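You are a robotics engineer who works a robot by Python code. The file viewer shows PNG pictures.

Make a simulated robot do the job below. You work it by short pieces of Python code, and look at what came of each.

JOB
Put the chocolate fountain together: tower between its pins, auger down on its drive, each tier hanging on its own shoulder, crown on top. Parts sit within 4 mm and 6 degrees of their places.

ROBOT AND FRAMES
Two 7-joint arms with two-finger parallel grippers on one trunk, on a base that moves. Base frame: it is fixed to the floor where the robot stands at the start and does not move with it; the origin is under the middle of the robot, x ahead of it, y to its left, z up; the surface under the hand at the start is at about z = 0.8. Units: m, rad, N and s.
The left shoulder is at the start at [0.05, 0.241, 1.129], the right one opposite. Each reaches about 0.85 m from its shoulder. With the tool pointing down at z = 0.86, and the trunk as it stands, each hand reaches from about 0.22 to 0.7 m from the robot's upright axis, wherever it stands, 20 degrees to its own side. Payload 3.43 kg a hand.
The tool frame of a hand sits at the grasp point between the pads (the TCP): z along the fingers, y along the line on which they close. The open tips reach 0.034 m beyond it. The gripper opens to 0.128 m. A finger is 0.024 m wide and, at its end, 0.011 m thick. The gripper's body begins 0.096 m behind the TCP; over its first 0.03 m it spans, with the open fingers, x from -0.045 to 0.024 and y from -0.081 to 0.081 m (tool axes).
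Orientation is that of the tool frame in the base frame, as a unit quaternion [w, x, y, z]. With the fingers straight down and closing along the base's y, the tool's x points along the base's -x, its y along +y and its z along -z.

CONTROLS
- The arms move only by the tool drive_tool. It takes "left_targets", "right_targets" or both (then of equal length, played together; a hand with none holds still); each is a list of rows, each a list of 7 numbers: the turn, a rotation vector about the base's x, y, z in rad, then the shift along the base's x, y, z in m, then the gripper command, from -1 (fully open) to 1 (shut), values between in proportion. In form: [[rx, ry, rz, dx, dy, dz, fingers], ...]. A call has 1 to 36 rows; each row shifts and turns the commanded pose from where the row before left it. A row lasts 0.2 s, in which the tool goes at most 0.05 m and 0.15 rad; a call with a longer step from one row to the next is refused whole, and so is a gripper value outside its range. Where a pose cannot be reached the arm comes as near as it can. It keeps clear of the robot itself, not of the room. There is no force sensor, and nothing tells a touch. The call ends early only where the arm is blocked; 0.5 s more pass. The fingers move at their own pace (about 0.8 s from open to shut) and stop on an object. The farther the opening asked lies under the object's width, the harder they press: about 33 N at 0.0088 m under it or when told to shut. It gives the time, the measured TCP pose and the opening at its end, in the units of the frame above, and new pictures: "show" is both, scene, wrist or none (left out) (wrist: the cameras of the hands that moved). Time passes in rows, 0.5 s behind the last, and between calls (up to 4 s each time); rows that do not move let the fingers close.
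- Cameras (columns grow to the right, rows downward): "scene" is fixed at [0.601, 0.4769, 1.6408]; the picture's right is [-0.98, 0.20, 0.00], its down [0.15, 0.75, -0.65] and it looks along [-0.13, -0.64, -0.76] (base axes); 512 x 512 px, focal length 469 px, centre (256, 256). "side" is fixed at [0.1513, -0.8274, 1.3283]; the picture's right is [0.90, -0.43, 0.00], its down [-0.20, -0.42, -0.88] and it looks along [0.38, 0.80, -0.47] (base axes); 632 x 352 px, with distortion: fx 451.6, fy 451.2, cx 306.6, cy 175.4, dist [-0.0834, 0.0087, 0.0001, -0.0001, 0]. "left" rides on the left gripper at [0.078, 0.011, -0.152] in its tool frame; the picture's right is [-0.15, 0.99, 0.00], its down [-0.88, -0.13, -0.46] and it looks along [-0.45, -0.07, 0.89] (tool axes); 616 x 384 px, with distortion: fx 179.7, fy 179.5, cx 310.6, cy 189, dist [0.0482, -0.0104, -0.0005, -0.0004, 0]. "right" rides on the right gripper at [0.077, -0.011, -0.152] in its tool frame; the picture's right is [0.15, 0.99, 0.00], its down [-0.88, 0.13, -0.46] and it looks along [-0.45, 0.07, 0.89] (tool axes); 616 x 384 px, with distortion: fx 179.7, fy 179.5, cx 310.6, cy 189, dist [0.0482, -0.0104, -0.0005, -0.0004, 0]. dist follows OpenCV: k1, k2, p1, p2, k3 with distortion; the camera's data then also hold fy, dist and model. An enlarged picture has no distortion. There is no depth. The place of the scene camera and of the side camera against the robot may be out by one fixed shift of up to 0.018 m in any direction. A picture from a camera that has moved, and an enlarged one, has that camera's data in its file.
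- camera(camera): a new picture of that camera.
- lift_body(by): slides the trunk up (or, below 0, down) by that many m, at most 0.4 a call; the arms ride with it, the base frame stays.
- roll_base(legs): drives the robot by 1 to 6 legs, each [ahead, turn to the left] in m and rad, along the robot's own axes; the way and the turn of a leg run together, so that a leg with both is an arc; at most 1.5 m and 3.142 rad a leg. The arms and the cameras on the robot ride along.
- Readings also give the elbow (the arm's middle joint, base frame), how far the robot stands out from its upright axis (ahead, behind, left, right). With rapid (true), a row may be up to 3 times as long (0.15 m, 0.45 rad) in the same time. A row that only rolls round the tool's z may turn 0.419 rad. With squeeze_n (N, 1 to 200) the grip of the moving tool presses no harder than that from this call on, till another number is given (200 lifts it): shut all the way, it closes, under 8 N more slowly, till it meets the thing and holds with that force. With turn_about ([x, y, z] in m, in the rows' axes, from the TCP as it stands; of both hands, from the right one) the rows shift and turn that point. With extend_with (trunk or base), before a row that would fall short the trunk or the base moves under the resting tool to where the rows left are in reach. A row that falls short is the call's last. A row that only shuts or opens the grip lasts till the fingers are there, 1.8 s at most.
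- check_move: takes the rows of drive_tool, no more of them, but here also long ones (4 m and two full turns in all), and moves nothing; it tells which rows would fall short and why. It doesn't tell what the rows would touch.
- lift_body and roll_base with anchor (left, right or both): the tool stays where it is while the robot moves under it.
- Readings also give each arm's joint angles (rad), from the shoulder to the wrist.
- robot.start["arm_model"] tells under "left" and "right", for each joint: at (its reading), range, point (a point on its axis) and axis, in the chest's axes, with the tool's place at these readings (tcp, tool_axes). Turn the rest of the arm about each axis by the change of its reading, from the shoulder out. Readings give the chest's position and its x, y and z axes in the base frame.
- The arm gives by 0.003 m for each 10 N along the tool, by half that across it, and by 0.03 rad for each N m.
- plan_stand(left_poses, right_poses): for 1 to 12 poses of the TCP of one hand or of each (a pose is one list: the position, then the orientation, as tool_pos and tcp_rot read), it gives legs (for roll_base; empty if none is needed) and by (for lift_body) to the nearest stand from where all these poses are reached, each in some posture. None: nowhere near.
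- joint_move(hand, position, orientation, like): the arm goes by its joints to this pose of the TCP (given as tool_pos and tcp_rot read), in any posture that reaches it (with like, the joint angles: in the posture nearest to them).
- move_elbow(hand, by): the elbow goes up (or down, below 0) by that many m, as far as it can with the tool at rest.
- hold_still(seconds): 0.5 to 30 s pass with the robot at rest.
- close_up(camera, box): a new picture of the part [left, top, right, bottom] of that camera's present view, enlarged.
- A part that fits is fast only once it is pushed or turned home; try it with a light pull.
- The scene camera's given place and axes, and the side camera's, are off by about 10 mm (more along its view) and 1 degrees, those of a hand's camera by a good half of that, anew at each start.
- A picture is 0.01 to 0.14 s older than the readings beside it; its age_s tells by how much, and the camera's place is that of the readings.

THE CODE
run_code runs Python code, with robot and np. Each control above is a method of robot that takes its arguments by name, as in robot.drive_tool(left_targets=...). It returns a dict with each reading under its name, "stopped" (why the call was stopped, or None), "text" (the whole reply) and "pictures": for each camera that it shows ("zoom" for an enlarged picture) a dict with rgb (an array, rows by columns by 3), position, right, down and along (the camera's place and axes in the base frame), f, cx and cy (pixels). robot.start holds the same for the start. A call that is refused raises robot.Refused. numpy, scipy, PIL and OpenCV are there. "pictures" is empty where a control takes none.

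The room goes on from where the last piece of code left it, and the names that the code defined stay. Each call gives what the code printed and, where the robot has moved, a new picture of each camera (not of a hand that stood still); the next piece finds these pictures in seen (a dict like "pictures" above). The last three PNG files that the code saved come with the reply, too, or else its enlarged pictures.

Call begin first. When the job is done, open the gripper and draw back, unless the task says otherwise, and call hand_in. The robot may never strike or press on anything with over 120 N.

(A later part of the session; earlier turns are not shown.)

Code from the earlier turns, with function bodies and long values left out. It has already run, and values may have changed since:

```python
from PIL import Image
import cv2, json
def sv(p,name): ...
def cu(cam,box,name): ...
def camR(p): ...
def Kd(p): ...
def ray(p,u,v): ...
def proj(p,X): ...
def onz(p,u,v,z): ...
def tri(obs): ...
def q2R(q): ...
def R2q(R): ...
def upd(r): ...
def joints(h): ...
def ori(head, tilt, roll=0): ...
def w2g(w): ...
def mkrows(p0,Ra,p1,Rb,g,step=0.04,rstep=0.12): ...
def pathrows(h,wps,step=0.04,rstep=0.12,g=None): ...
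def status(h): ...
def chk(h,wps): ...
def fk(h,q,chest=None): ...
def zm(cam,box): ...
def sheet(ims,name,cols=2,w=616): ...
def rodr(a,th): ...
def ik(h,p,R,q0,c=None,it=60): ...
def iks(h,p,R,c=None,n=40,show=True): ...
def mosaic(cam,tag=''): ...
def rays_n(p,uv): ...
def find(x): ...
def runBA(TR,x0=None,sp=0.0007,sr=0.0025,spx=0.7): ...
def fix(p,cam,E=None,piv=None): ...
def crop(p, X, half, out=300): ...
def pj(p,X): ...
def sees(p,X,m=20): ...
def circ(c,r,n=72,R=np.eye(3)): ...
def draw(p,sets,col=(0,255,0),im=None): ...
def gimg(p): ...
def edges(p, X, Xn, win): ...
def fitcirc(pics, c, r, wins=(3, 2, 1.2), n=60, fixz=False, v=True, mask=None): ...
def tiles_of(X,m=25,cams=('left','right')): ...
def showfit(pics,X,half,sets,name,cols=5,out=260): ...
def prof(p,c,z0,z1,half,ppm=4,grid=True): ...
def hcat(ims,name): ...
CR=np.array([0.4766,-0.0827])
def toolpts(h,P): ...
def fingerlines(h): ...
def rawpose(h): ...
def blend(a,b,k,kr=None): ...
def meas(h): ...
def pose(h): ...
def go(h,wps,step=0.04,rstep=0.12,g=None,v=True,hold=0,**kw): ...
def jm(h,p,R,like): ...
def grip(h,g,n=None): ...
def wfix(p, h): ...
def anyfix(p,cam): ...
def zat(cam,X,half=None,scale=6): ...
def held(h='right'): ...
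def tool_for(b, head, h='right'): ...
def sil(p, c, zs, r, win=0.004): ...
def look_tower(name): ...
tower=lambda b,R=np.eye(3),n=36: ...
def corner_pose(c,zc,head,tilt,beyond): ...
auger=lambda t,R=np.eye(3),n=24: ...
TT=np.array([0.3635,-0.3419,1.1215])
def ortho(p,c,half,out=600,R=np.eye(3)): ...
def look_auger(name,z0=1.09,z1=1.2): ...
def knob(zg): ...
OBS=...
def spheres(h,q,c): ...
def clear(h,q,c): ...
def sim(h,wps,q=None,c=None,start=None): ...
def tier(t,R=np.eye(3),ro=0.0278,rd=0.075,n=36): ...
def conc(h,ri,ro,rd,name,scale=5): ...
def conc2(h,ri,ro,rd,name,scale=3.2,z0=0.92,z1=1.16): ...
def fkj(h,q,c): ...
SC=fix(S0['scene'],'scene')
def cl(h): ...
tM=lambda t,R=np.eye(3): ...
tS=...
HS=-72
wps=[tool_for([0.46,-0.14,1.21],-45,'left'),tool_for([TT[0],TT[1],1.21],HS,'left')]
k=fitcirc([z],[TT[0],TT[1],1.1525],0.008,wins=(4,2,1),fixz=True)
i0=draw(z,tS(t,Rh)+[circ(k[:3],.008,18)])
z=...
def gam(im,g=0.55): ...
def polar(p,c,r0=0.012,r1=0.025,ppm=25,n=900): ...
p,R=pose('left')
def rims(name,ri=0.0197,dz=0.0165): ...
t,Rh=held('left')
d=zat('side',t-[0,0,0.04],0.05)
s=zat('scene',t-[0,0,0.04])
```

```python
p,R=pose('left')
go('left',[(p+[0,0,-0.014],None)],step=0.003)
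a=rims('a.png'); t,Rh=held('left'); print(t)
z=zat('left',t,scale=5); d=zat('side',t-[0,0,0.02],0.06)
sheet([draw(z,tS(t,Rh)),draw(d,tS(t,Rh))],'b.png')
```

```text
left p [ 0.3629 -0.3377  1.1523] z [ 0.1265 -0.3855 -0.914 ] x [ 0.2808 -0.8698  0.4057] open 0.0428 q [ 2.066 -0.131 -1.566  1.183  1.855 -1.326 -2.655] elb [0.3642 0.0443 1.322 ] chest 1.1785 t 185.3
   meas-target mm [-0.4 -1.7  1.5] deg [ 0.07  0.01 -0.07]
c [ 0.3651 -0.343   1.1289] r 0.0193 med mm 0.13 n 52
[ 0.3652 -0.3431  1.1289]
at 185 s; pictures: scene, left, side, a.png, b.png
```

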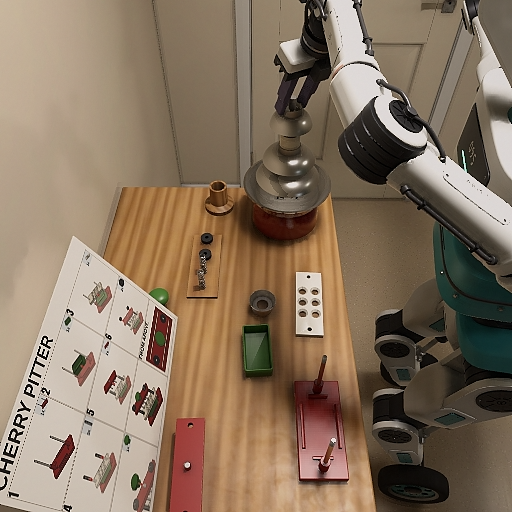

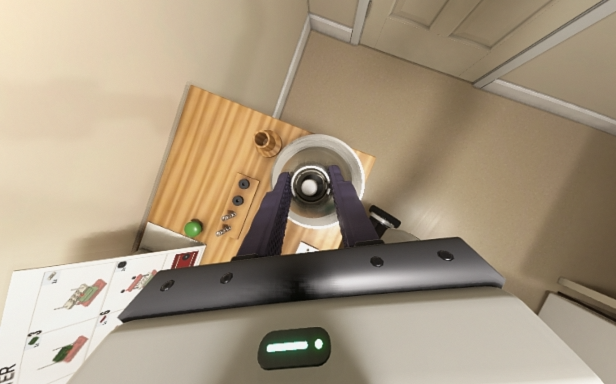

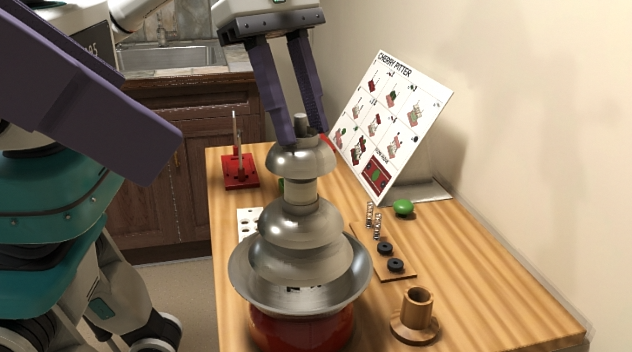

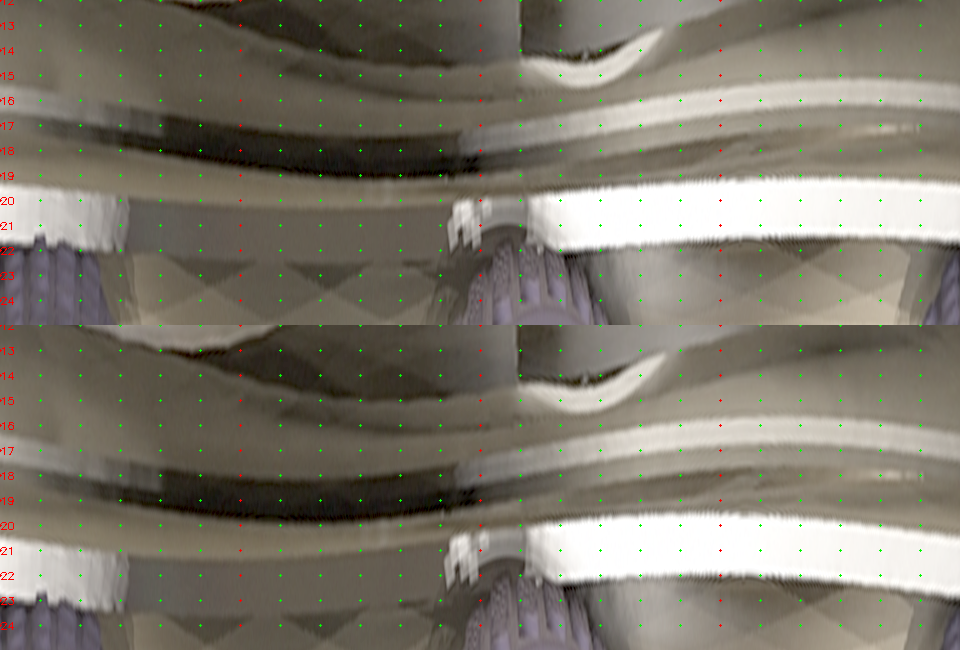

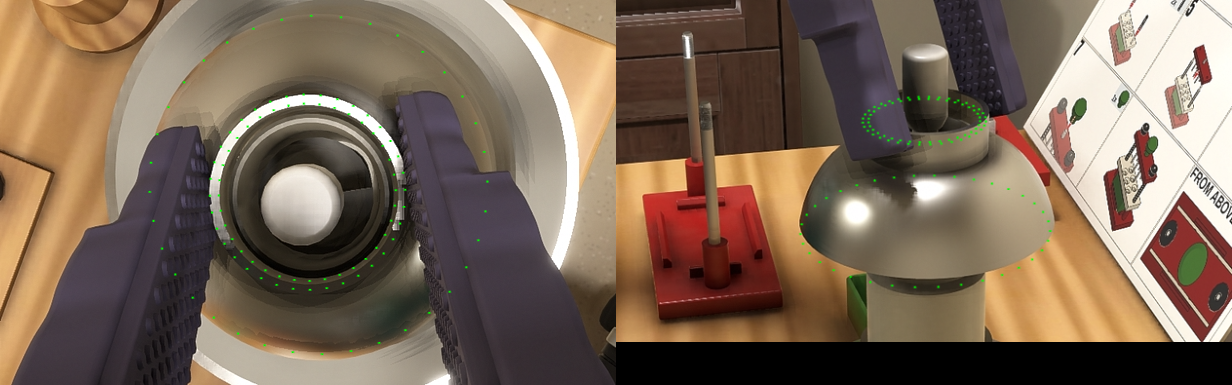

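```python
p,R=pose('left'); c_=np.array([-0.0002,0.0005,0])
go('left',[(p+c_,None),(p+c_+[0,0,-0.02],None)],step=0.004)
t,Rh=held('left'); z=zat('left',t,scale=5); i0=draw(z,tS(t,Rh)); print(t)
p,R=pose('left')
go('left',[(p+[0,0,1.090-t[2]],None)],step=0.004)
t,Rh=held('left'); z=zat('left',t,scale=5); i1=draw(z,tS(t,Rh)); print(t)
s=zat('scene',[TT[0],TT[1],1.06],0.11); d=zat('side',[TT[0],TT[1],1.07],0.09)
sheet([i0,i1],'a.png'); hcat([prof(q,TT,0.99,1.16,0.07,4) for q in(s,d)],'b.png')
```

```text
left p [ 0.3625 -0.3375  1.1329] z [ 0.1267 -0.3862 -0.9137] x [ 0.2806 -0.8695  0.4064] open 0.0428 q [ 2.054 -0.117 -1.602  1.232  1.85  -1.279 -2.632] elb [0.3674 0.0503 1.3162] chest 1.1759 t 187.1
   meas-target mm [-0.6 -0.7  2.1] deg [-0.09 -0.03 -0.01]
[ 0.3648 -0.3428  1.1095]
left p [ 0.3625 -0.3377  1.1137] z [ 0.1273 -0.3863 -0.9136] x [ 0.2802 -0.8695  0.4067] open 0.0428 q [ 2.025 -0.112 -1.621  1.267  1.819 -1.25  -2.606] elb [0.3717 0.0514 1.3099] chest 1.176 t 188.5
   meas-target mm [ 0.1 -0.6  1.1] deg [-0.01 -0.08 -0.01]
[ 0.3648 -0.343   1.0904]
at 188 s; pictures: scene, left, side, a.png, b.png
```

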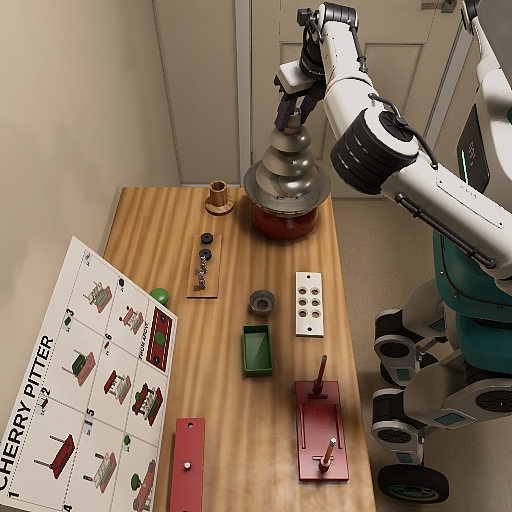

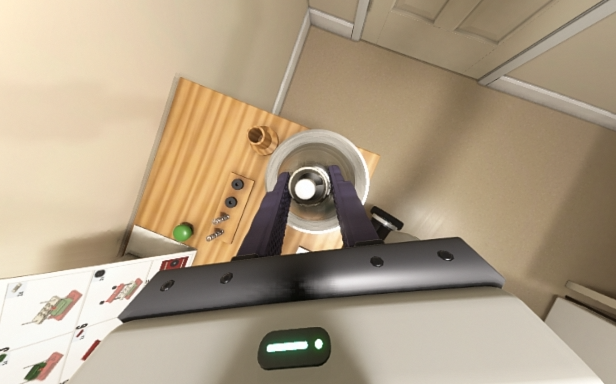

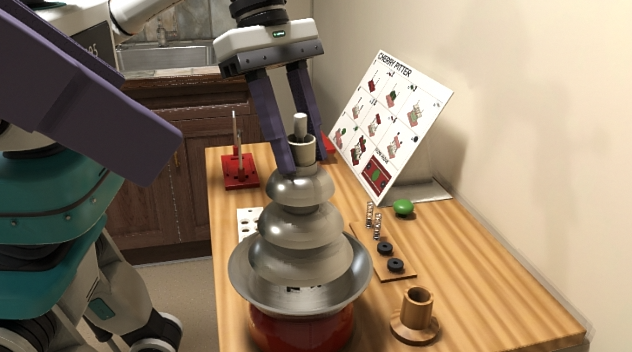

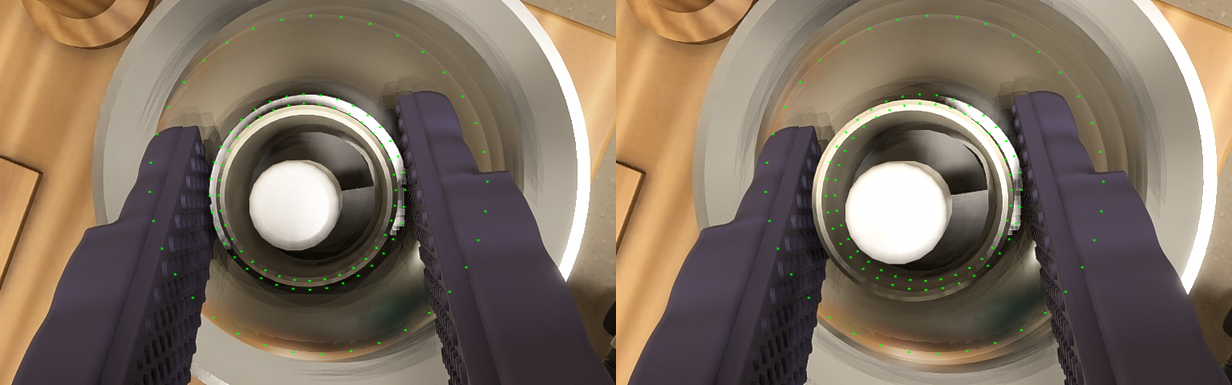

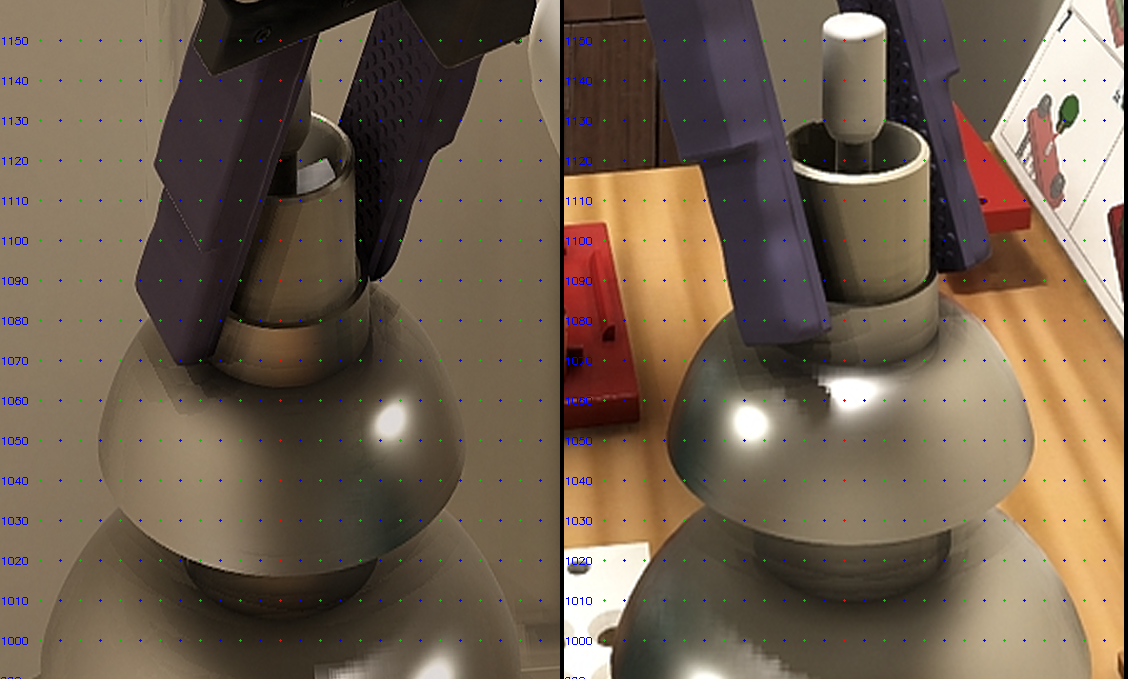

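```python
p,R=pose('left')
go('left',[(p+[-0.0002,0.0002,-0.0045],None)],step=0.002)
d0=zat('side',[TT[0],TT[1],1.07],0.09)
grip('left',w2g(0.051)); grip('left',w2g(0.075))
p,R=pose('left'); hd=np.array([R[0,2],R[1,2],0]); hd/=np.linalg.norm(hd)
go('left',[(p-hd*0.008+[0,0,0.02],None),(p-hd*0.07+[0,0,0.07],None)],step=0.02)
d=zat('side',[TT[0],TT[1],1.07],0.09)
hcat([prof(q,TT,0.99,1.16,0.07,4) for q in(d0,d)],'a.png')
```

```text
left p [ 0.3622 -0.3372  1.1097] z [ 0.1276 -0.3879 -0.9128] x [ 0.2796 -0.869   0.4083] open 0.0428 q [ 2.019 -0.106 -1.625  1.283  1.81  -1.239 -2.597] elb [0.3719 0.0485 1.3068] chest 1.176 t 189.2
   meas-target mm [-0.5  1.2  1.9] deg [-0.19 -0.06 -0.06]
left opening 0.051 t 190.1
left opening 0.0745 t 191.1
left p [ 0.3407 -0.2719  1.1799] z [ 0.129  -0.3897 -0.9119] x [ 0.2793 -0.8681  0.4104] open 0.0745 q [ 2.145  0.07  -1.517  1.492  1.892 -1.349 -2.527] elb [0.3817 0.108  1.3463] chest 1.1783 t 192.8
   meas-target mm [ 0.7 -2.2  0.3] deg [-0.21 -0.14  0.03]
at 193 s; pictures: scene, left, side, a.png
```

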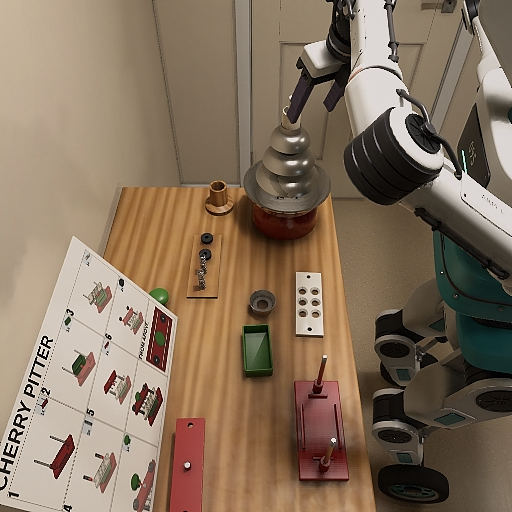

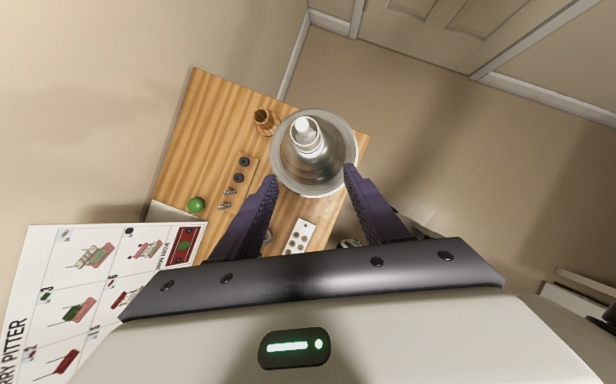

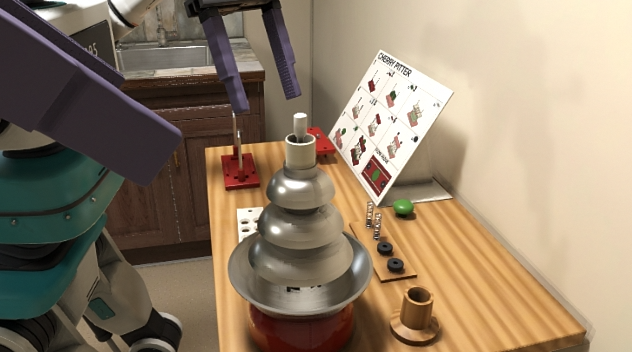

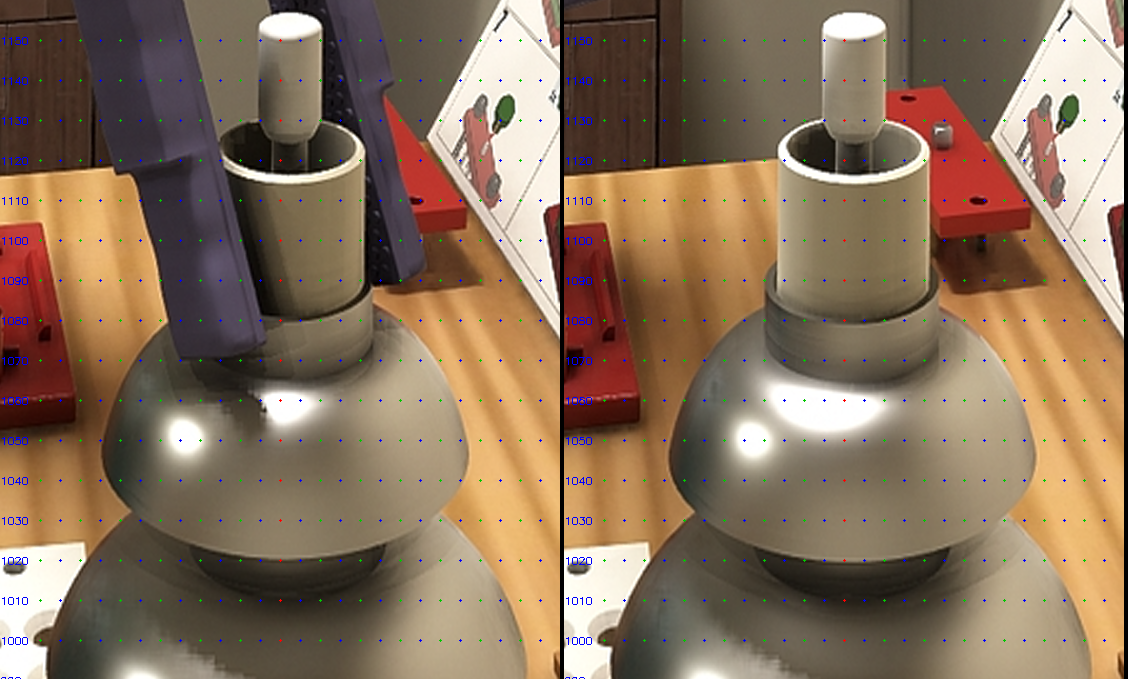

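```python
OBS['tierS']=(TT[:2],1.04,1.075,0.046); OBS['box']=(np.array([0.50,0.02]),0.8,0.84,0.05)
RC=ori(-45,24,180); GC=np.array([0,0,0.020])   # rim point on the pads' centre line, 14 mm from the tips
pC=np.array([*CR,0.833])-RC@GC
wps=[(np.array([0.44,-0.13,1.15]),RC),(pC+[0,0,0.12],RC),(pC+[0,0,0.05],RC)]
sim('left',wps+[(pC,RC)])
a=chk('left',wps+[(pC,RC)])
if 'every row' in a['text']:
    go('left',wps,step=0.025,g=w2g(0.085)); cl('left')
    z=zat('left',[*CR,0.825],scale=6); zr=zat('right',[*CR,0.82]); s=zat('scene',[*CR,0.82])
    x=fitcirc([z],[*CR,0.833],0.0288,wins=(2,1,0.7),fixz=True); y=fitcirc([z],[x[0],x[1],0.817],0.013,wins=(1.5,1,0.7),fixz=True)
    T=[q for q in tiles_of([*CR,0.82],30) if q['vid'] in(8,9,12,13)]
    showfit(T,[*CR,0.82],0.04,[],'b.png',4,360)
    sheet([draw(z,[circ(x[:3],x[3],36),circ(y[:3],y[3],18),fingerlines('left')]),zr['rgb']],'a.png')
```

```text
to [ 0.44 -0.13  1.15] q [ 2.18  0.49 -1.67  1.84  1.8  -1.38 -2.18] elb [0.4  0.24 1.34] clear 0.156 body knob
  to [ 0.471 -0.077  0.971] q [ 1.92  0.69 -1.93  2.09  1.36 -1.1  -2.07] elb [0.43 0.28 1.26] clear 0.162 body rod1
  to [ 0.471 -0.077  0.901] q [ 1.78  0.65 -2.02  2.06  1.16 -1.01 -1.98] elb [0.44 0.27 1.22] clear 0.126 body rod1
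  to [ 0.471 -0.077  0.851] q [ 1.67  0.62 -2.07  2.02  1.01 -0.95 -1.92] elb [0.44 0.26 1.19] clear 0.089 lump box
every row is in reach
left p [ 0.4718 -0.0768  0.9006] z [ 0.2845 -0.2869 -0.9147] x [ 0.646  -0.6476  0.4041] open 0.0848 q [ 1.789  0.651 -2.033  2.059  1.169 -0.995 -1.986] elb [0.4371 0.2715 1.2251] chest 1.1775 t 197.0
   meas-target mm [ 1.6  0.3 -1.1] deg [ 0.13  0.27 -0.16]
clear 0.126 body rod1
c [ 0.4773 -0.0832  0.833 ] r 0.0285 med mm 0.25 n 61
c [ 0.4771 -0.0829  0.817 ] r 0.0128 med mm 0.02 n 61
at 197 s; pictures: scene, left, side, b.png, a.png
```

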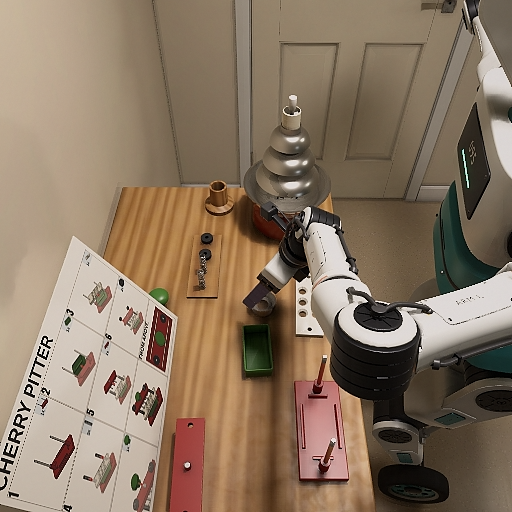

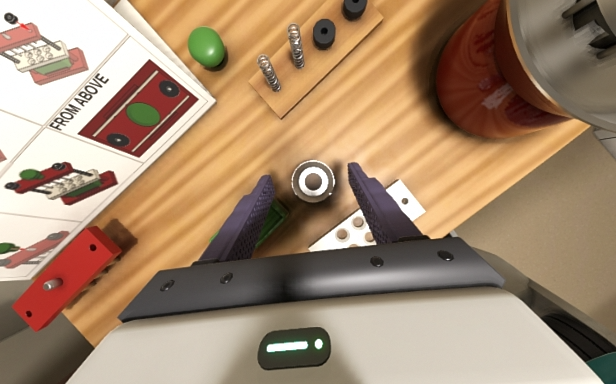

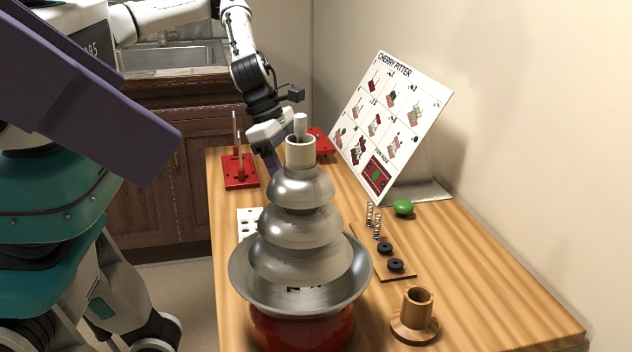

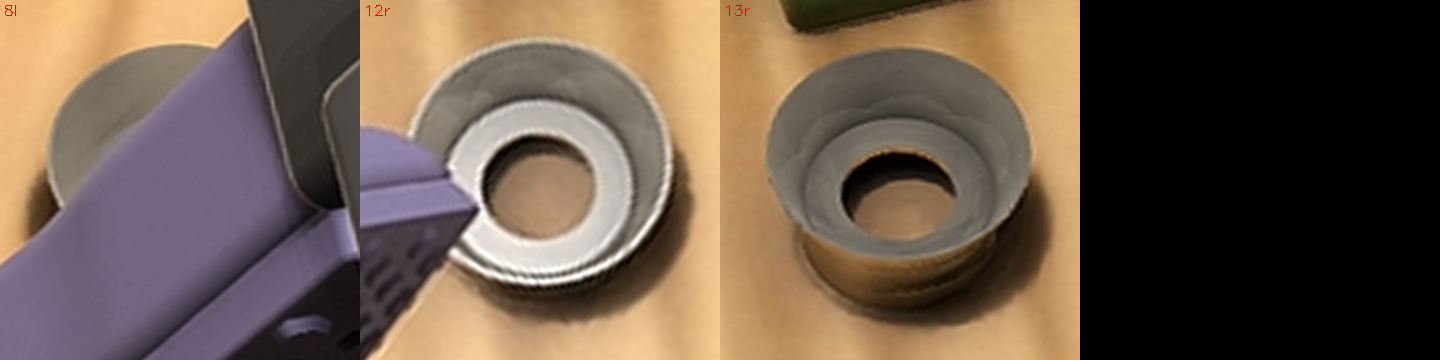

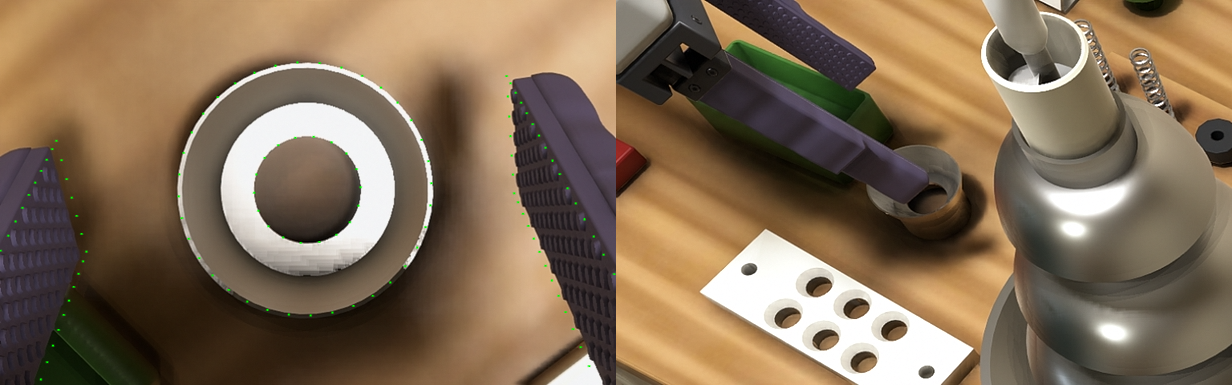

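```python
print('box end',onz(SC,242,326,0.832),onz(SC,269,325,0.832))
CRw=np.array([0.4772,-0.083]); pC=np.array([*CRw,0.833])-RC@GC+RC[:,1]*0.0007
fo=pC+np.array([[x_,s_*0.048,z_] for s_ in(-1,1) for x_ in(-0.012,0.012) for z_ in(0.034,0.01)])@RC.T; print(fo)
go('left',[(pC+[0,0,0.03],RC)],step=0.02,g=w2g(0.074),v=False)
if fo[:,1].max()<-0.035:
    go('left',[(pC,RC)],step=0.01)
    z=zat('left',[*CR,0.825],scale=4); y=fitcirc([z],[*CRw,0.817],0.0128,wins=(1.5,1,0.7),fixz=True)
    p,R=pose('left'); print('rim centre in tool',(y[:3]+[0,0,0.016]-p)@R*1000)
    crown=lambda t,R=np.eye(3):[circ(t,.0288,36,R),circ(np.array(t)-0.016*R[:,2],.0128,18,R),circ(np.array(t)-0.031*R[:,2],.022,36,R)]
    sheet([draw(q,crown(y[:3]+[0,0,0.016])+[fingerlines('left')]) for q in(z,zat('right',[*CR,0.82]))],'a.png')
```

```text
box end [ 0.5317 -0.0268  0.832 ] [ 0.4761 -0.0183  0.832 ]
[[ 0.5069 -0.0458  0.8153]
 [ 0.5    -0.0389  0.8373]
 [ 0.5224 -0.0613  0.8251]
 [ 0.5155 -0.0544  0.847 ]
 [ 0.439  -0.1137  0.8153]
 [ 0.4321 -0.1068  0.8373]
 [ 0.4545 -0.1292  0.8251]
 [ 0.4476 -0.1223  0.847 ]]
left p [ 0.4707 -0.0782  0.8516] z [ 0.2895 -0.2862 -0.9134] x [ 0.647  -0.6448  0.407 ] open 0.0735 q [ 1.672  0.613 -2.072  2.019  1.007 -0.958 -1.897] elb [0.4413 0.2567 1.1949] chest 1.1774 t 198.8
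   meas-target mm [-0.8 -1.4  1. ] deg [ 0.1  -0.15  0.28]
c [ 0.4778 -0.0822  0.817 ] r 0.0128 med mm 0.04 n 61
rim centre in tool [-0.4106 -2.1529 20.2101]
at 199 s; pictures: scene, left, side, a.png
```

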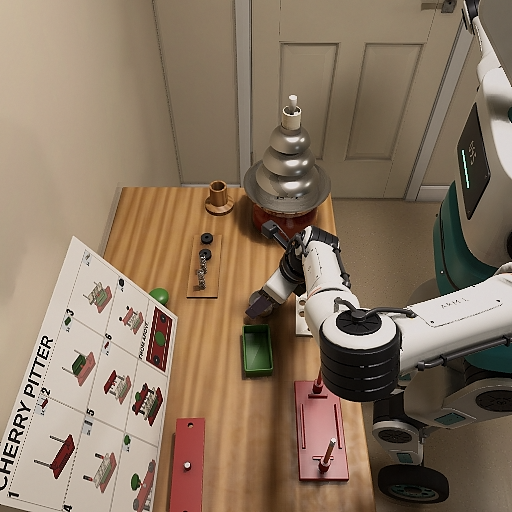

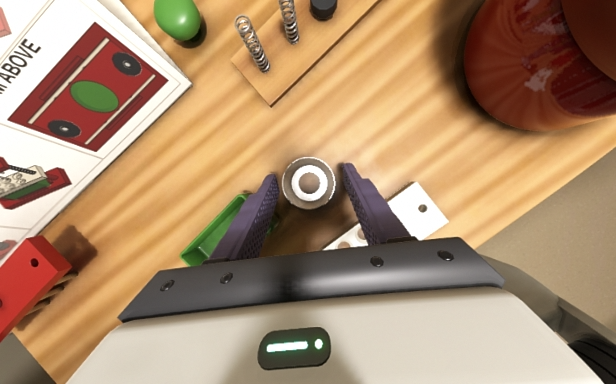

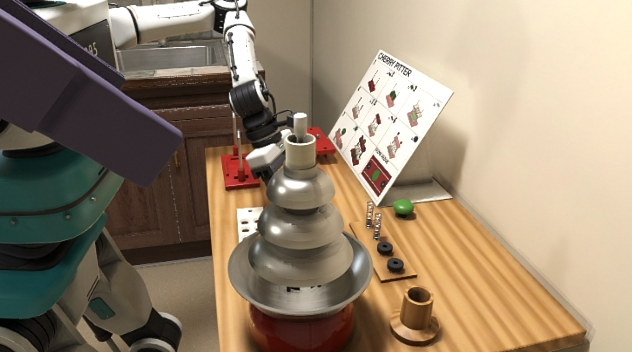

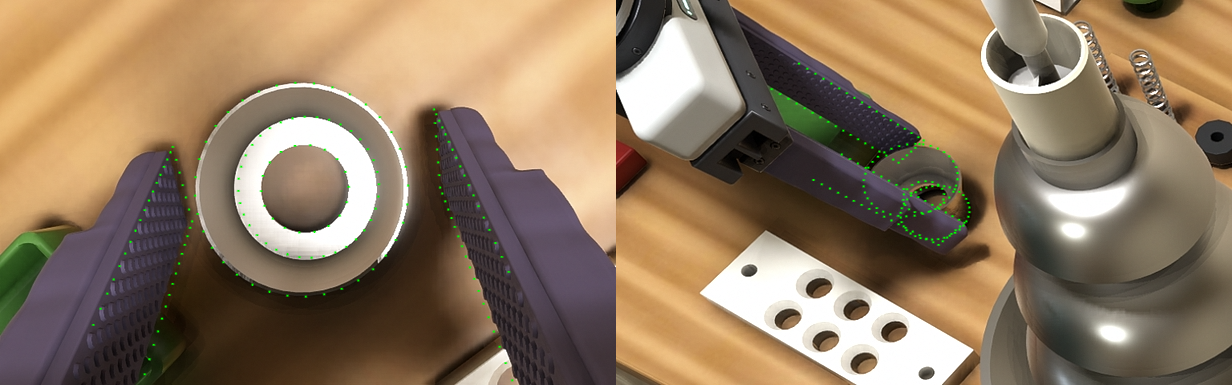

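```python
p,R=pose('left')
go('left',[(p-R[:,1]*0.0014,None)],step=0.01,v=False)
grip('left',w2g(0.064)); grip('left',1.0,n=25)
z0=zat('left',[*CR,0.825],scale=5); y=fitcirc([z0],y[:3],0.0128,wins=(1.5,1,0.7),fixz=True); x=fitcirc([z0],y[:3]+[0,0,0.016],0.0288,wins=(1,0.7),fixz=True)
p,R=pose('left'); HB=(y[:3]+[0,0,0.016]-p)@R; HR=R.T.copy(); i0=draw(z0,crown(*held('left')))
go('left',[(p+[0,0,0.02],None)],step=0.007)
go('left',[(p+[0,0,0.07],None)],step=0.02)
t,Rh=held('left'); z=zat('left',t-[0,0,0.008],scale=5); zr=zat('right',t); s=zat('scene',t)
sheet([i0,draw(z,crown(t,Rh)),draw(zr,crown(t,Rh))],'a.png')
```

```text
left opening 0.0637 t 200.3
left opening 0.0569 t 201.5
c [ 0.4777 -0.0829  0.817 ] r 0.0128 med mm 0.00 n 61
c [ 0.4777 -0.083   0.833 ] r 0.0287 med mm 0.04 n 42
left p [ 0.4718 -0.0766  0.8717] z [ 0.292  -0.2848 -0.913 ] x [ 0.6488 -0.6424  0.4079] open 0.0569 q [ 1.717  0.634 -2.053  2.044  1.066 -0.977 -1.93 ] elb [0.4402 0.2668 1.2072] chest 1.1774 t 202.4
   meas-target mm [0.7 1.4 0.6] deg [ 0.01 -0.1   0.19]
left p [ 0.4715 -0.0771  0.9216] z [ 0.2921 -0.2856 -0.9128] x [ 0.6488 -0.6421  0.4085] open 0.0569 q [ 1.855  0.654 -2.014  2.084  1.234 -1.025 -1.991] elb [0.4334 0.2705 1.2362] chest 1.1729 t 203.5
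   meas-target mm [-0.2 -0.1  0.1] deg [-0.09 -0.01  0.  ]
at 203 s; pictures: scene, left, side, a.png
```

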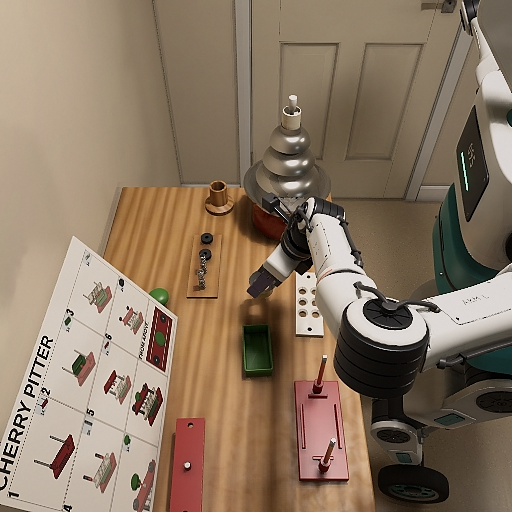

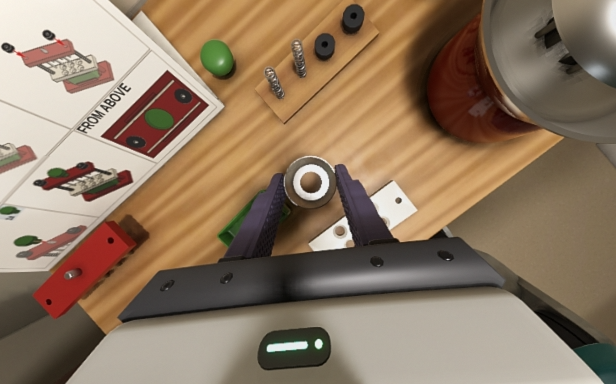

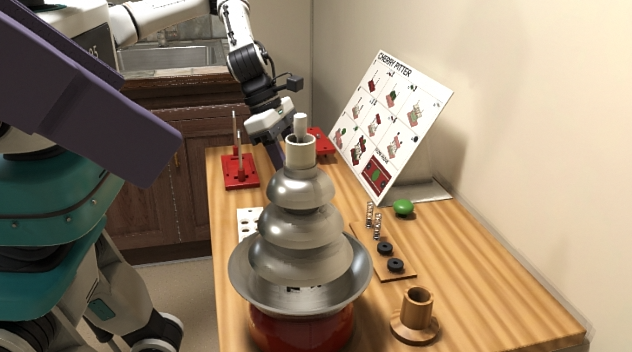

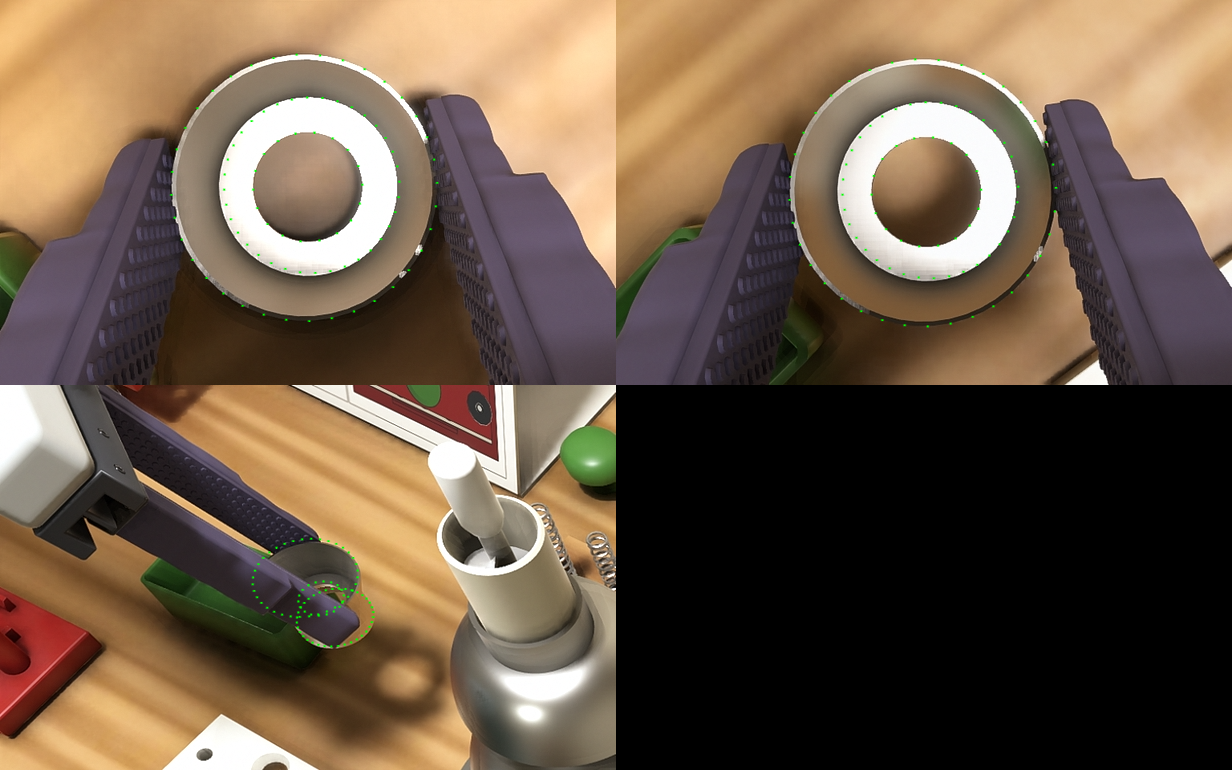

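```python
HC=-72; hdv=np.array([np.cos(np.radians(HC)),np.sin(np.radians(HC))])
wps=[tool_for([0.47,-0.09,1.19],-50,'left'),tool_for([*(TT[:2]-0.06*hdv),1.2],HC,'left')]
a=chk('left',wps+[tool_for([TT[0],TT[1],1.2],HC,'left'),tool_for([TT[0],TT[1],1.139],HC,'left')])
if 'every row' in a['text']:
    go('left',wps,step=0.025,rstep=0.08); cl('left')
    z=zat('left',[TT[0],TT[1],1.135],scale=6)
    k=fitcirc([z],[0.3645,-0.342,1.1525],0.0078,wins=(3,1.5,0.7),fixz=True); b=fitcirc([z],[k[0],k[1],1.1215],0.0168,wins=(1.2,0.8,0.5),fixz=True)
    print('knob-tower',(k-b)[:2]*1000)
    Image.fromarray(np.vstack([polar(z,b[:3],n=960),polar(z,k[:3],0.004,0.012,n=960)])).save('a.png')
    Image.fromarray(draw(z,[circ(k[:3],k[3],24),circ(b[:3],b[3],36)])).save('b.png')
```

```text
every row is in reach
left p [ 0.3419 -0.2771  1.2185] z [ 0.122  -0.3902 -0.9126] x [ 0.276  -0.8699  0.4088] open 0.0569 q [ 2.225  0.037 -1.518  1.365  1.997 -1.391 -2.615] elb [0.3649 0.1031 1.3688] chest 1.176 t 208.3
   meas-target mm [-0.6 -0.3  0. ] deg [-0.25  0.29 -0.27]
clear 0.178 body knob
c [ 0.3654 -0.3414  1.1525] r 0.0078 med mm 0.04 n 61
c [ 0.3655 -0.342   1.1215] r 0.0169 med mm 0.00 n 61
knob-tower [-0.1941  0.671 ]
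at 208 s; pictures: scene, left, side, a.png, b.png
```

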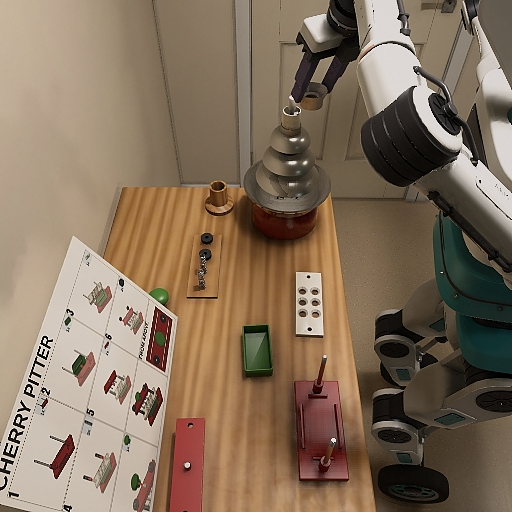

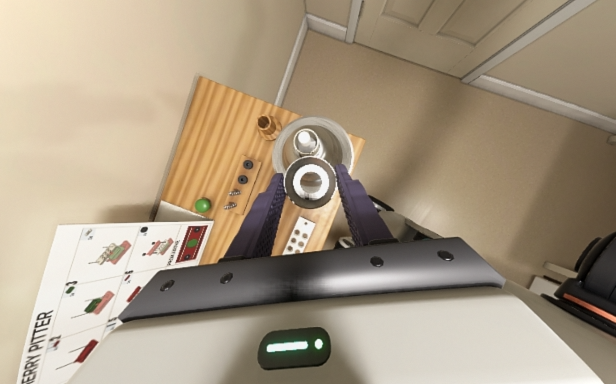

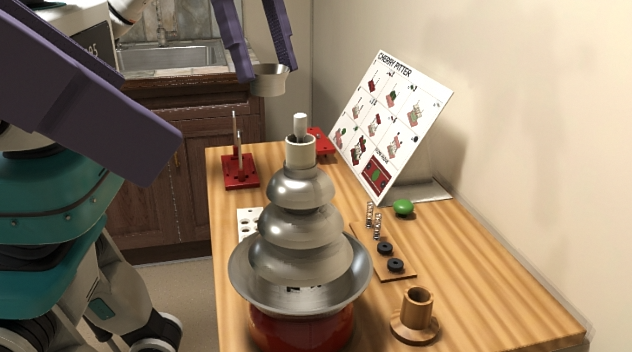

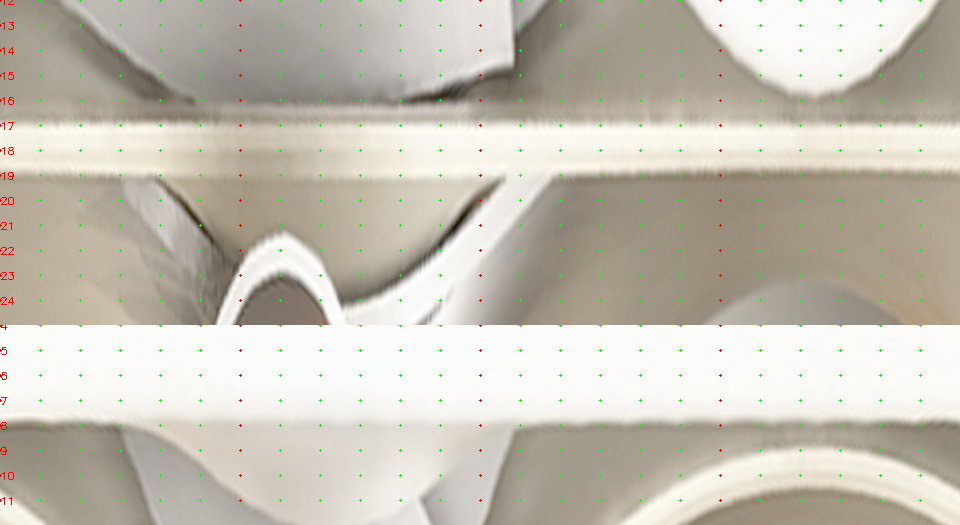

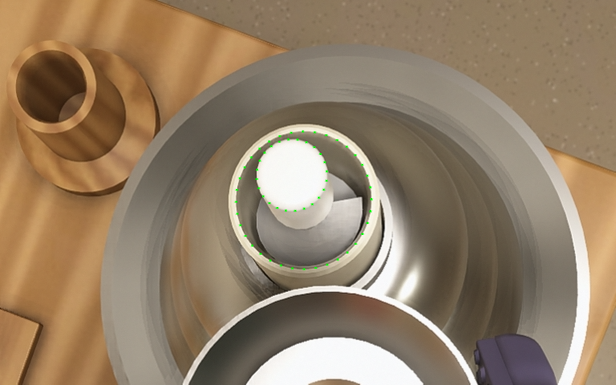

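```python
KT=np.array([-0.0002,0.0005]); TTl=np.array([0.3655,-0.342])
go('left',[tool_for([*TTl,1.2],HC,'left')],step=0.015)
def crown_off(name):
    t,Rh=held('left'); z=zat('left',t-[0,0,0.008],scale=6)
    y=fitcirc([z],t-0.016*Rh[:,2],0.0128,wins=(1,0.6),fixz=True,v=False); x=fitcirc([z],t,0.0287,wins=(0.7,0.5),fixz=True,v=False)
    k=fitcirc([z],[*(TTl+KT),1.152],0.0078,wins=(2.5,1.2,0.6),fixz=True,v=False)
    off=(y[:2]-(k[:2]-KT)); print('rim',x,'hole',y,'knob',k,'\n hole-tower mm',off*1000,'rim-hole',(x-y)[:2]*1000)
    s=zat('scene',t-[0,0,0.02]); d=zat('side',t-[0,0,0.02],0.045)
    hcat([draw(z,[circ(y[:3],y[3],24),circ(k[:3],k[3],18),circ(x[:3],x[3],36)])]+[prof(q,TT,1.08,1.21,0.04,5) for q in(s,d)],name)
    for q in(s,d): print(q['cam'],'tower',sil(q,TT,np.linspace(1.098,1.106,6),.019,0.0035)[:2],'skirt',sil(q,TT,t[2]-np.linspace(0.021,0.027,5),.022,0.0035)[:2])
    return off
off=crown_off('a.png')
if np.linalg.norm(off)<0.003:
    p,R=pose('left'); t,Rh=held('left')
    go('left',[(p+[-off[0],-off[1],1.157-t[2]],None)],step=0.008)
    off=crown_off('b.png')
```

```text
left p [ 0.3627 -0.3336  1.2182] z [ 0.1264 -0.3885 -0.9127] x [ 0.2781 -0.8693  0.4085] open 0.0569 q [ 2.192 -0.159 -1.548  1.028  1.986 -1.417 -2.754] elb [0.3365 0.048  1.3486] chest 1.1768 t 209.7
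   meas-target mm [-0.2  1.  -0.7] deg [-0.15 -0.01  0.13]
rim [ 0.3654 -0.3416  1.1997  0.0287] hole [ 0.3655 -0.3416  1.1837  0.0129] knob [ 0.3646 -0.3427  1.152   0.008 ] 
 hole-tower mm [0.6302 1.6499] rim-hole [-0.0531 -0.0805]
scene tower (np.float64(-0.65), np.float64(18.75)) skirt (np.float64(0.05), np.float64(21.35))
side tower (np.float64(-3.2), np.float64(19.0)) skirt (np.float64(2.95), np.float64(22.05))
left p [ 0.3622 -0.3351  1.1756] z [ 0.1272 -0.3894 -0.9122] x [ 0.2786 -0.8687  0.4097] open 0.0569 q [ 2.143 -0.131 -1.595  1.147  1.95  -1.328 -2.693] elb [0.3524 0.0513 1.3412] chest 1.1765 t 211.3
   meas-target mm [0.3 0.3 0.2] deg [-0.13 -0.06  0.09]
rim [ 0.3649 -0.3432  1.1571  0.0287] hole [ 0.3649 -0.3432  1.1411  0.0128] knob [ 0.3643 -0.3423  1.152   0.0078] 
 hole-tower mm [ 0.4594 -0.4585] rim-hole [0.0048 0.0516]
scene tower (np.float64(-0.5), np.float64(18.9)) skirt (np.float64(-0.55), np.float64(21.35))
side tower (np.float64(2.45), np.float64(18.95)) skirt (np.float64(3.0), np.float64(21.9))
at 211 s; pictures: scene, left, side, a.png, b.png
```

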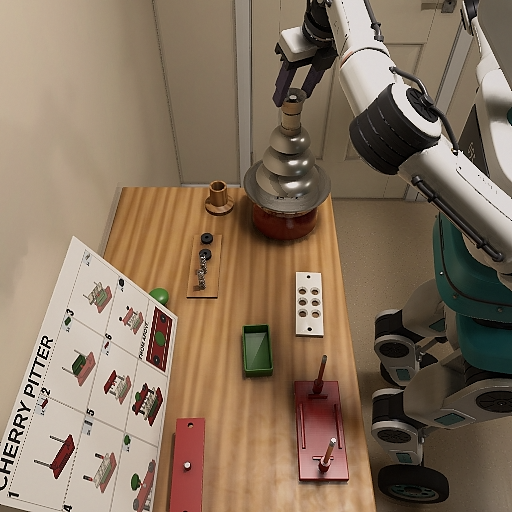

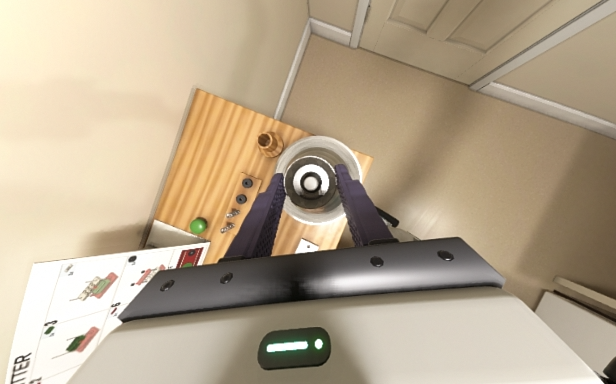

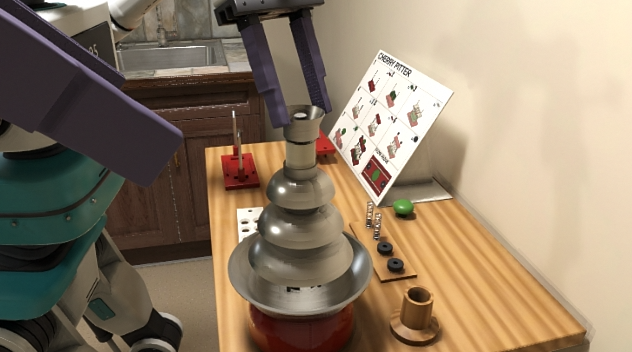

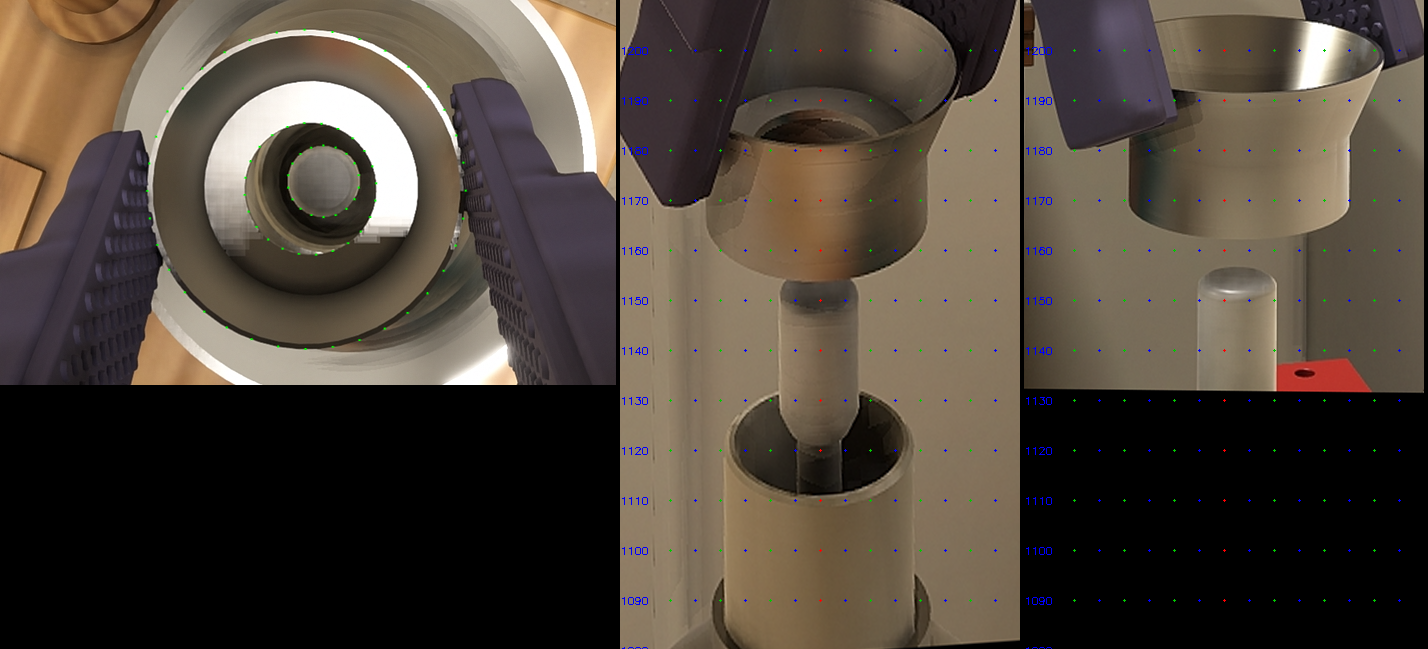

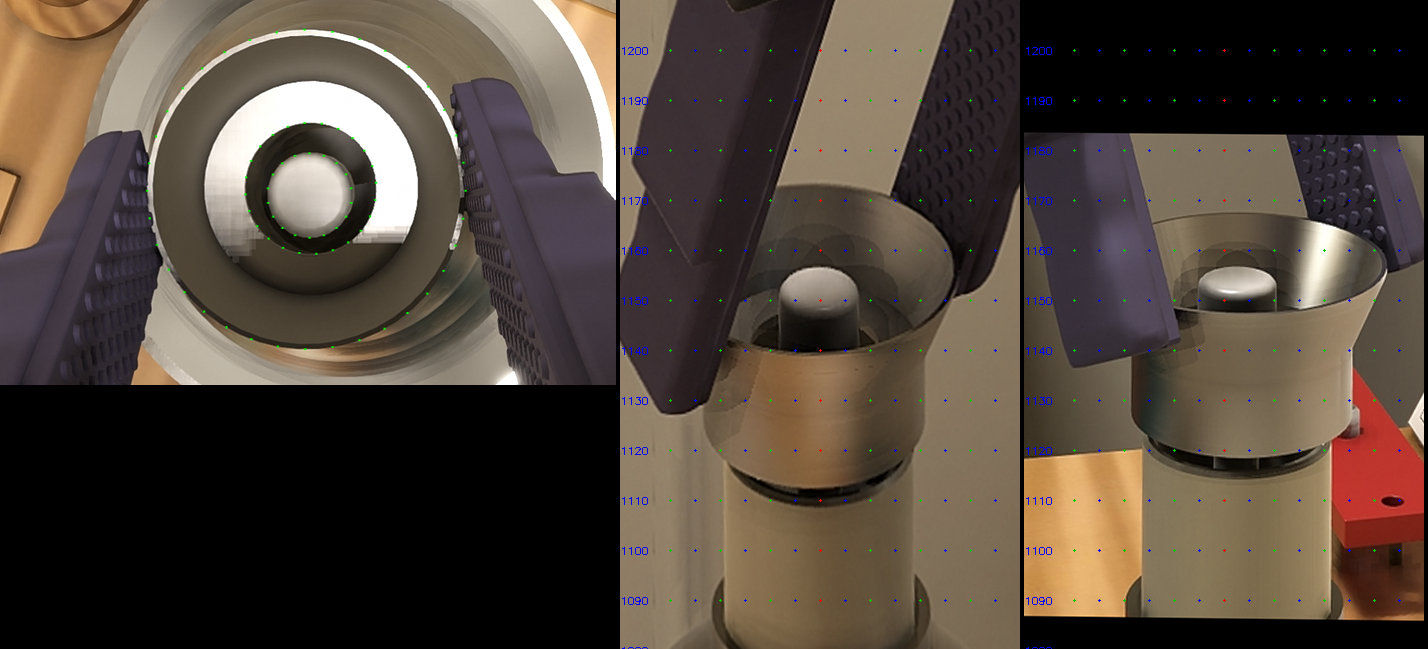

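```python
p,R=pose('left'); c_=np.array([-0.00075,0.00045,0])
go('left',[(p+c_,None),(p+c_+[0,0,-0.002],None)],step=0.003,hold=1)
off=crown_off('a.png')
if np.linalg.norm(off)<0.0008:
    p,R=pose('left')
    go('left',[(p+[0,0,-0.011],None)],step=0.003)
    off=crown_off('b.png')
```

```text
left p [ 0.3615 -0.3347  1.1738] z [ 0.1268 -0.3891 -0.9124] x [ 0.279  -0.8687  0.4092] open 0.0569 q [ 2.142 -0.129 -1.595  1.154  1.946 -1.326 -2.69 ] elb [0.3534 0.0485 1.339 ] chest 1.1765 t 212.1
   meas-target mm [ 0.3 -0.2  1.1] deg [0.04 0.06 0.03]
rim [ 0.3642 -0.3428  1.1554  0.0287] hole [ 0.3642 -0.3429  1.1394  0.0128] knob [ 0.3646 -0.3422  1.152   0.0078] 
 hole-tower mm [-0.5839 -0.1764] rim-hole [0.0185 0.0485]
scene tower (np.float64(-0.55), np.float64(18.85)) skirt (np.float64(0.7), np.float64(21.3))
side tower (np.float64(2.4), np.float64(18.9)) skirt (np.float64(2.35), np.float64(22.15))
left p [ 0.3616 -0.3345  1.1629] z [ 0.1272 -0.3889 -0.9125] x [ 0.2798 -0.8685  0.4092] open 0.0569 q [ 2.124 -0.12  -1.604  1.183  1.929 -1.306 -2.672] elb [0.355  0.0544 1.3369] chest 1.1765 t 213.2
   meas-target mm [0.3 0.8 0.3] deg [ 0.   -0.    0.11]
rim [ 0.3643 -0.3426  1.1444  0.0287] hole [ 0.3643 -0.3426  1.1284  0.0128] knob [ 0.3642 -0.3423  1.152   0.0078] 
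 hole-tower mm [-0.055   0.1892] rim-hole [0.0117 0.0317]
scene tower (np.float64(-0.5), np.float64(18.9)) skirt (np.float64(0.25), np.float64(21.35))
side tower (np.float64(2.5), np.float64(19.0)) skirt (np.float64(2.7), np.float64(22.1))
at 213 s; pictures: scene, left, side, a.png, b.png
```

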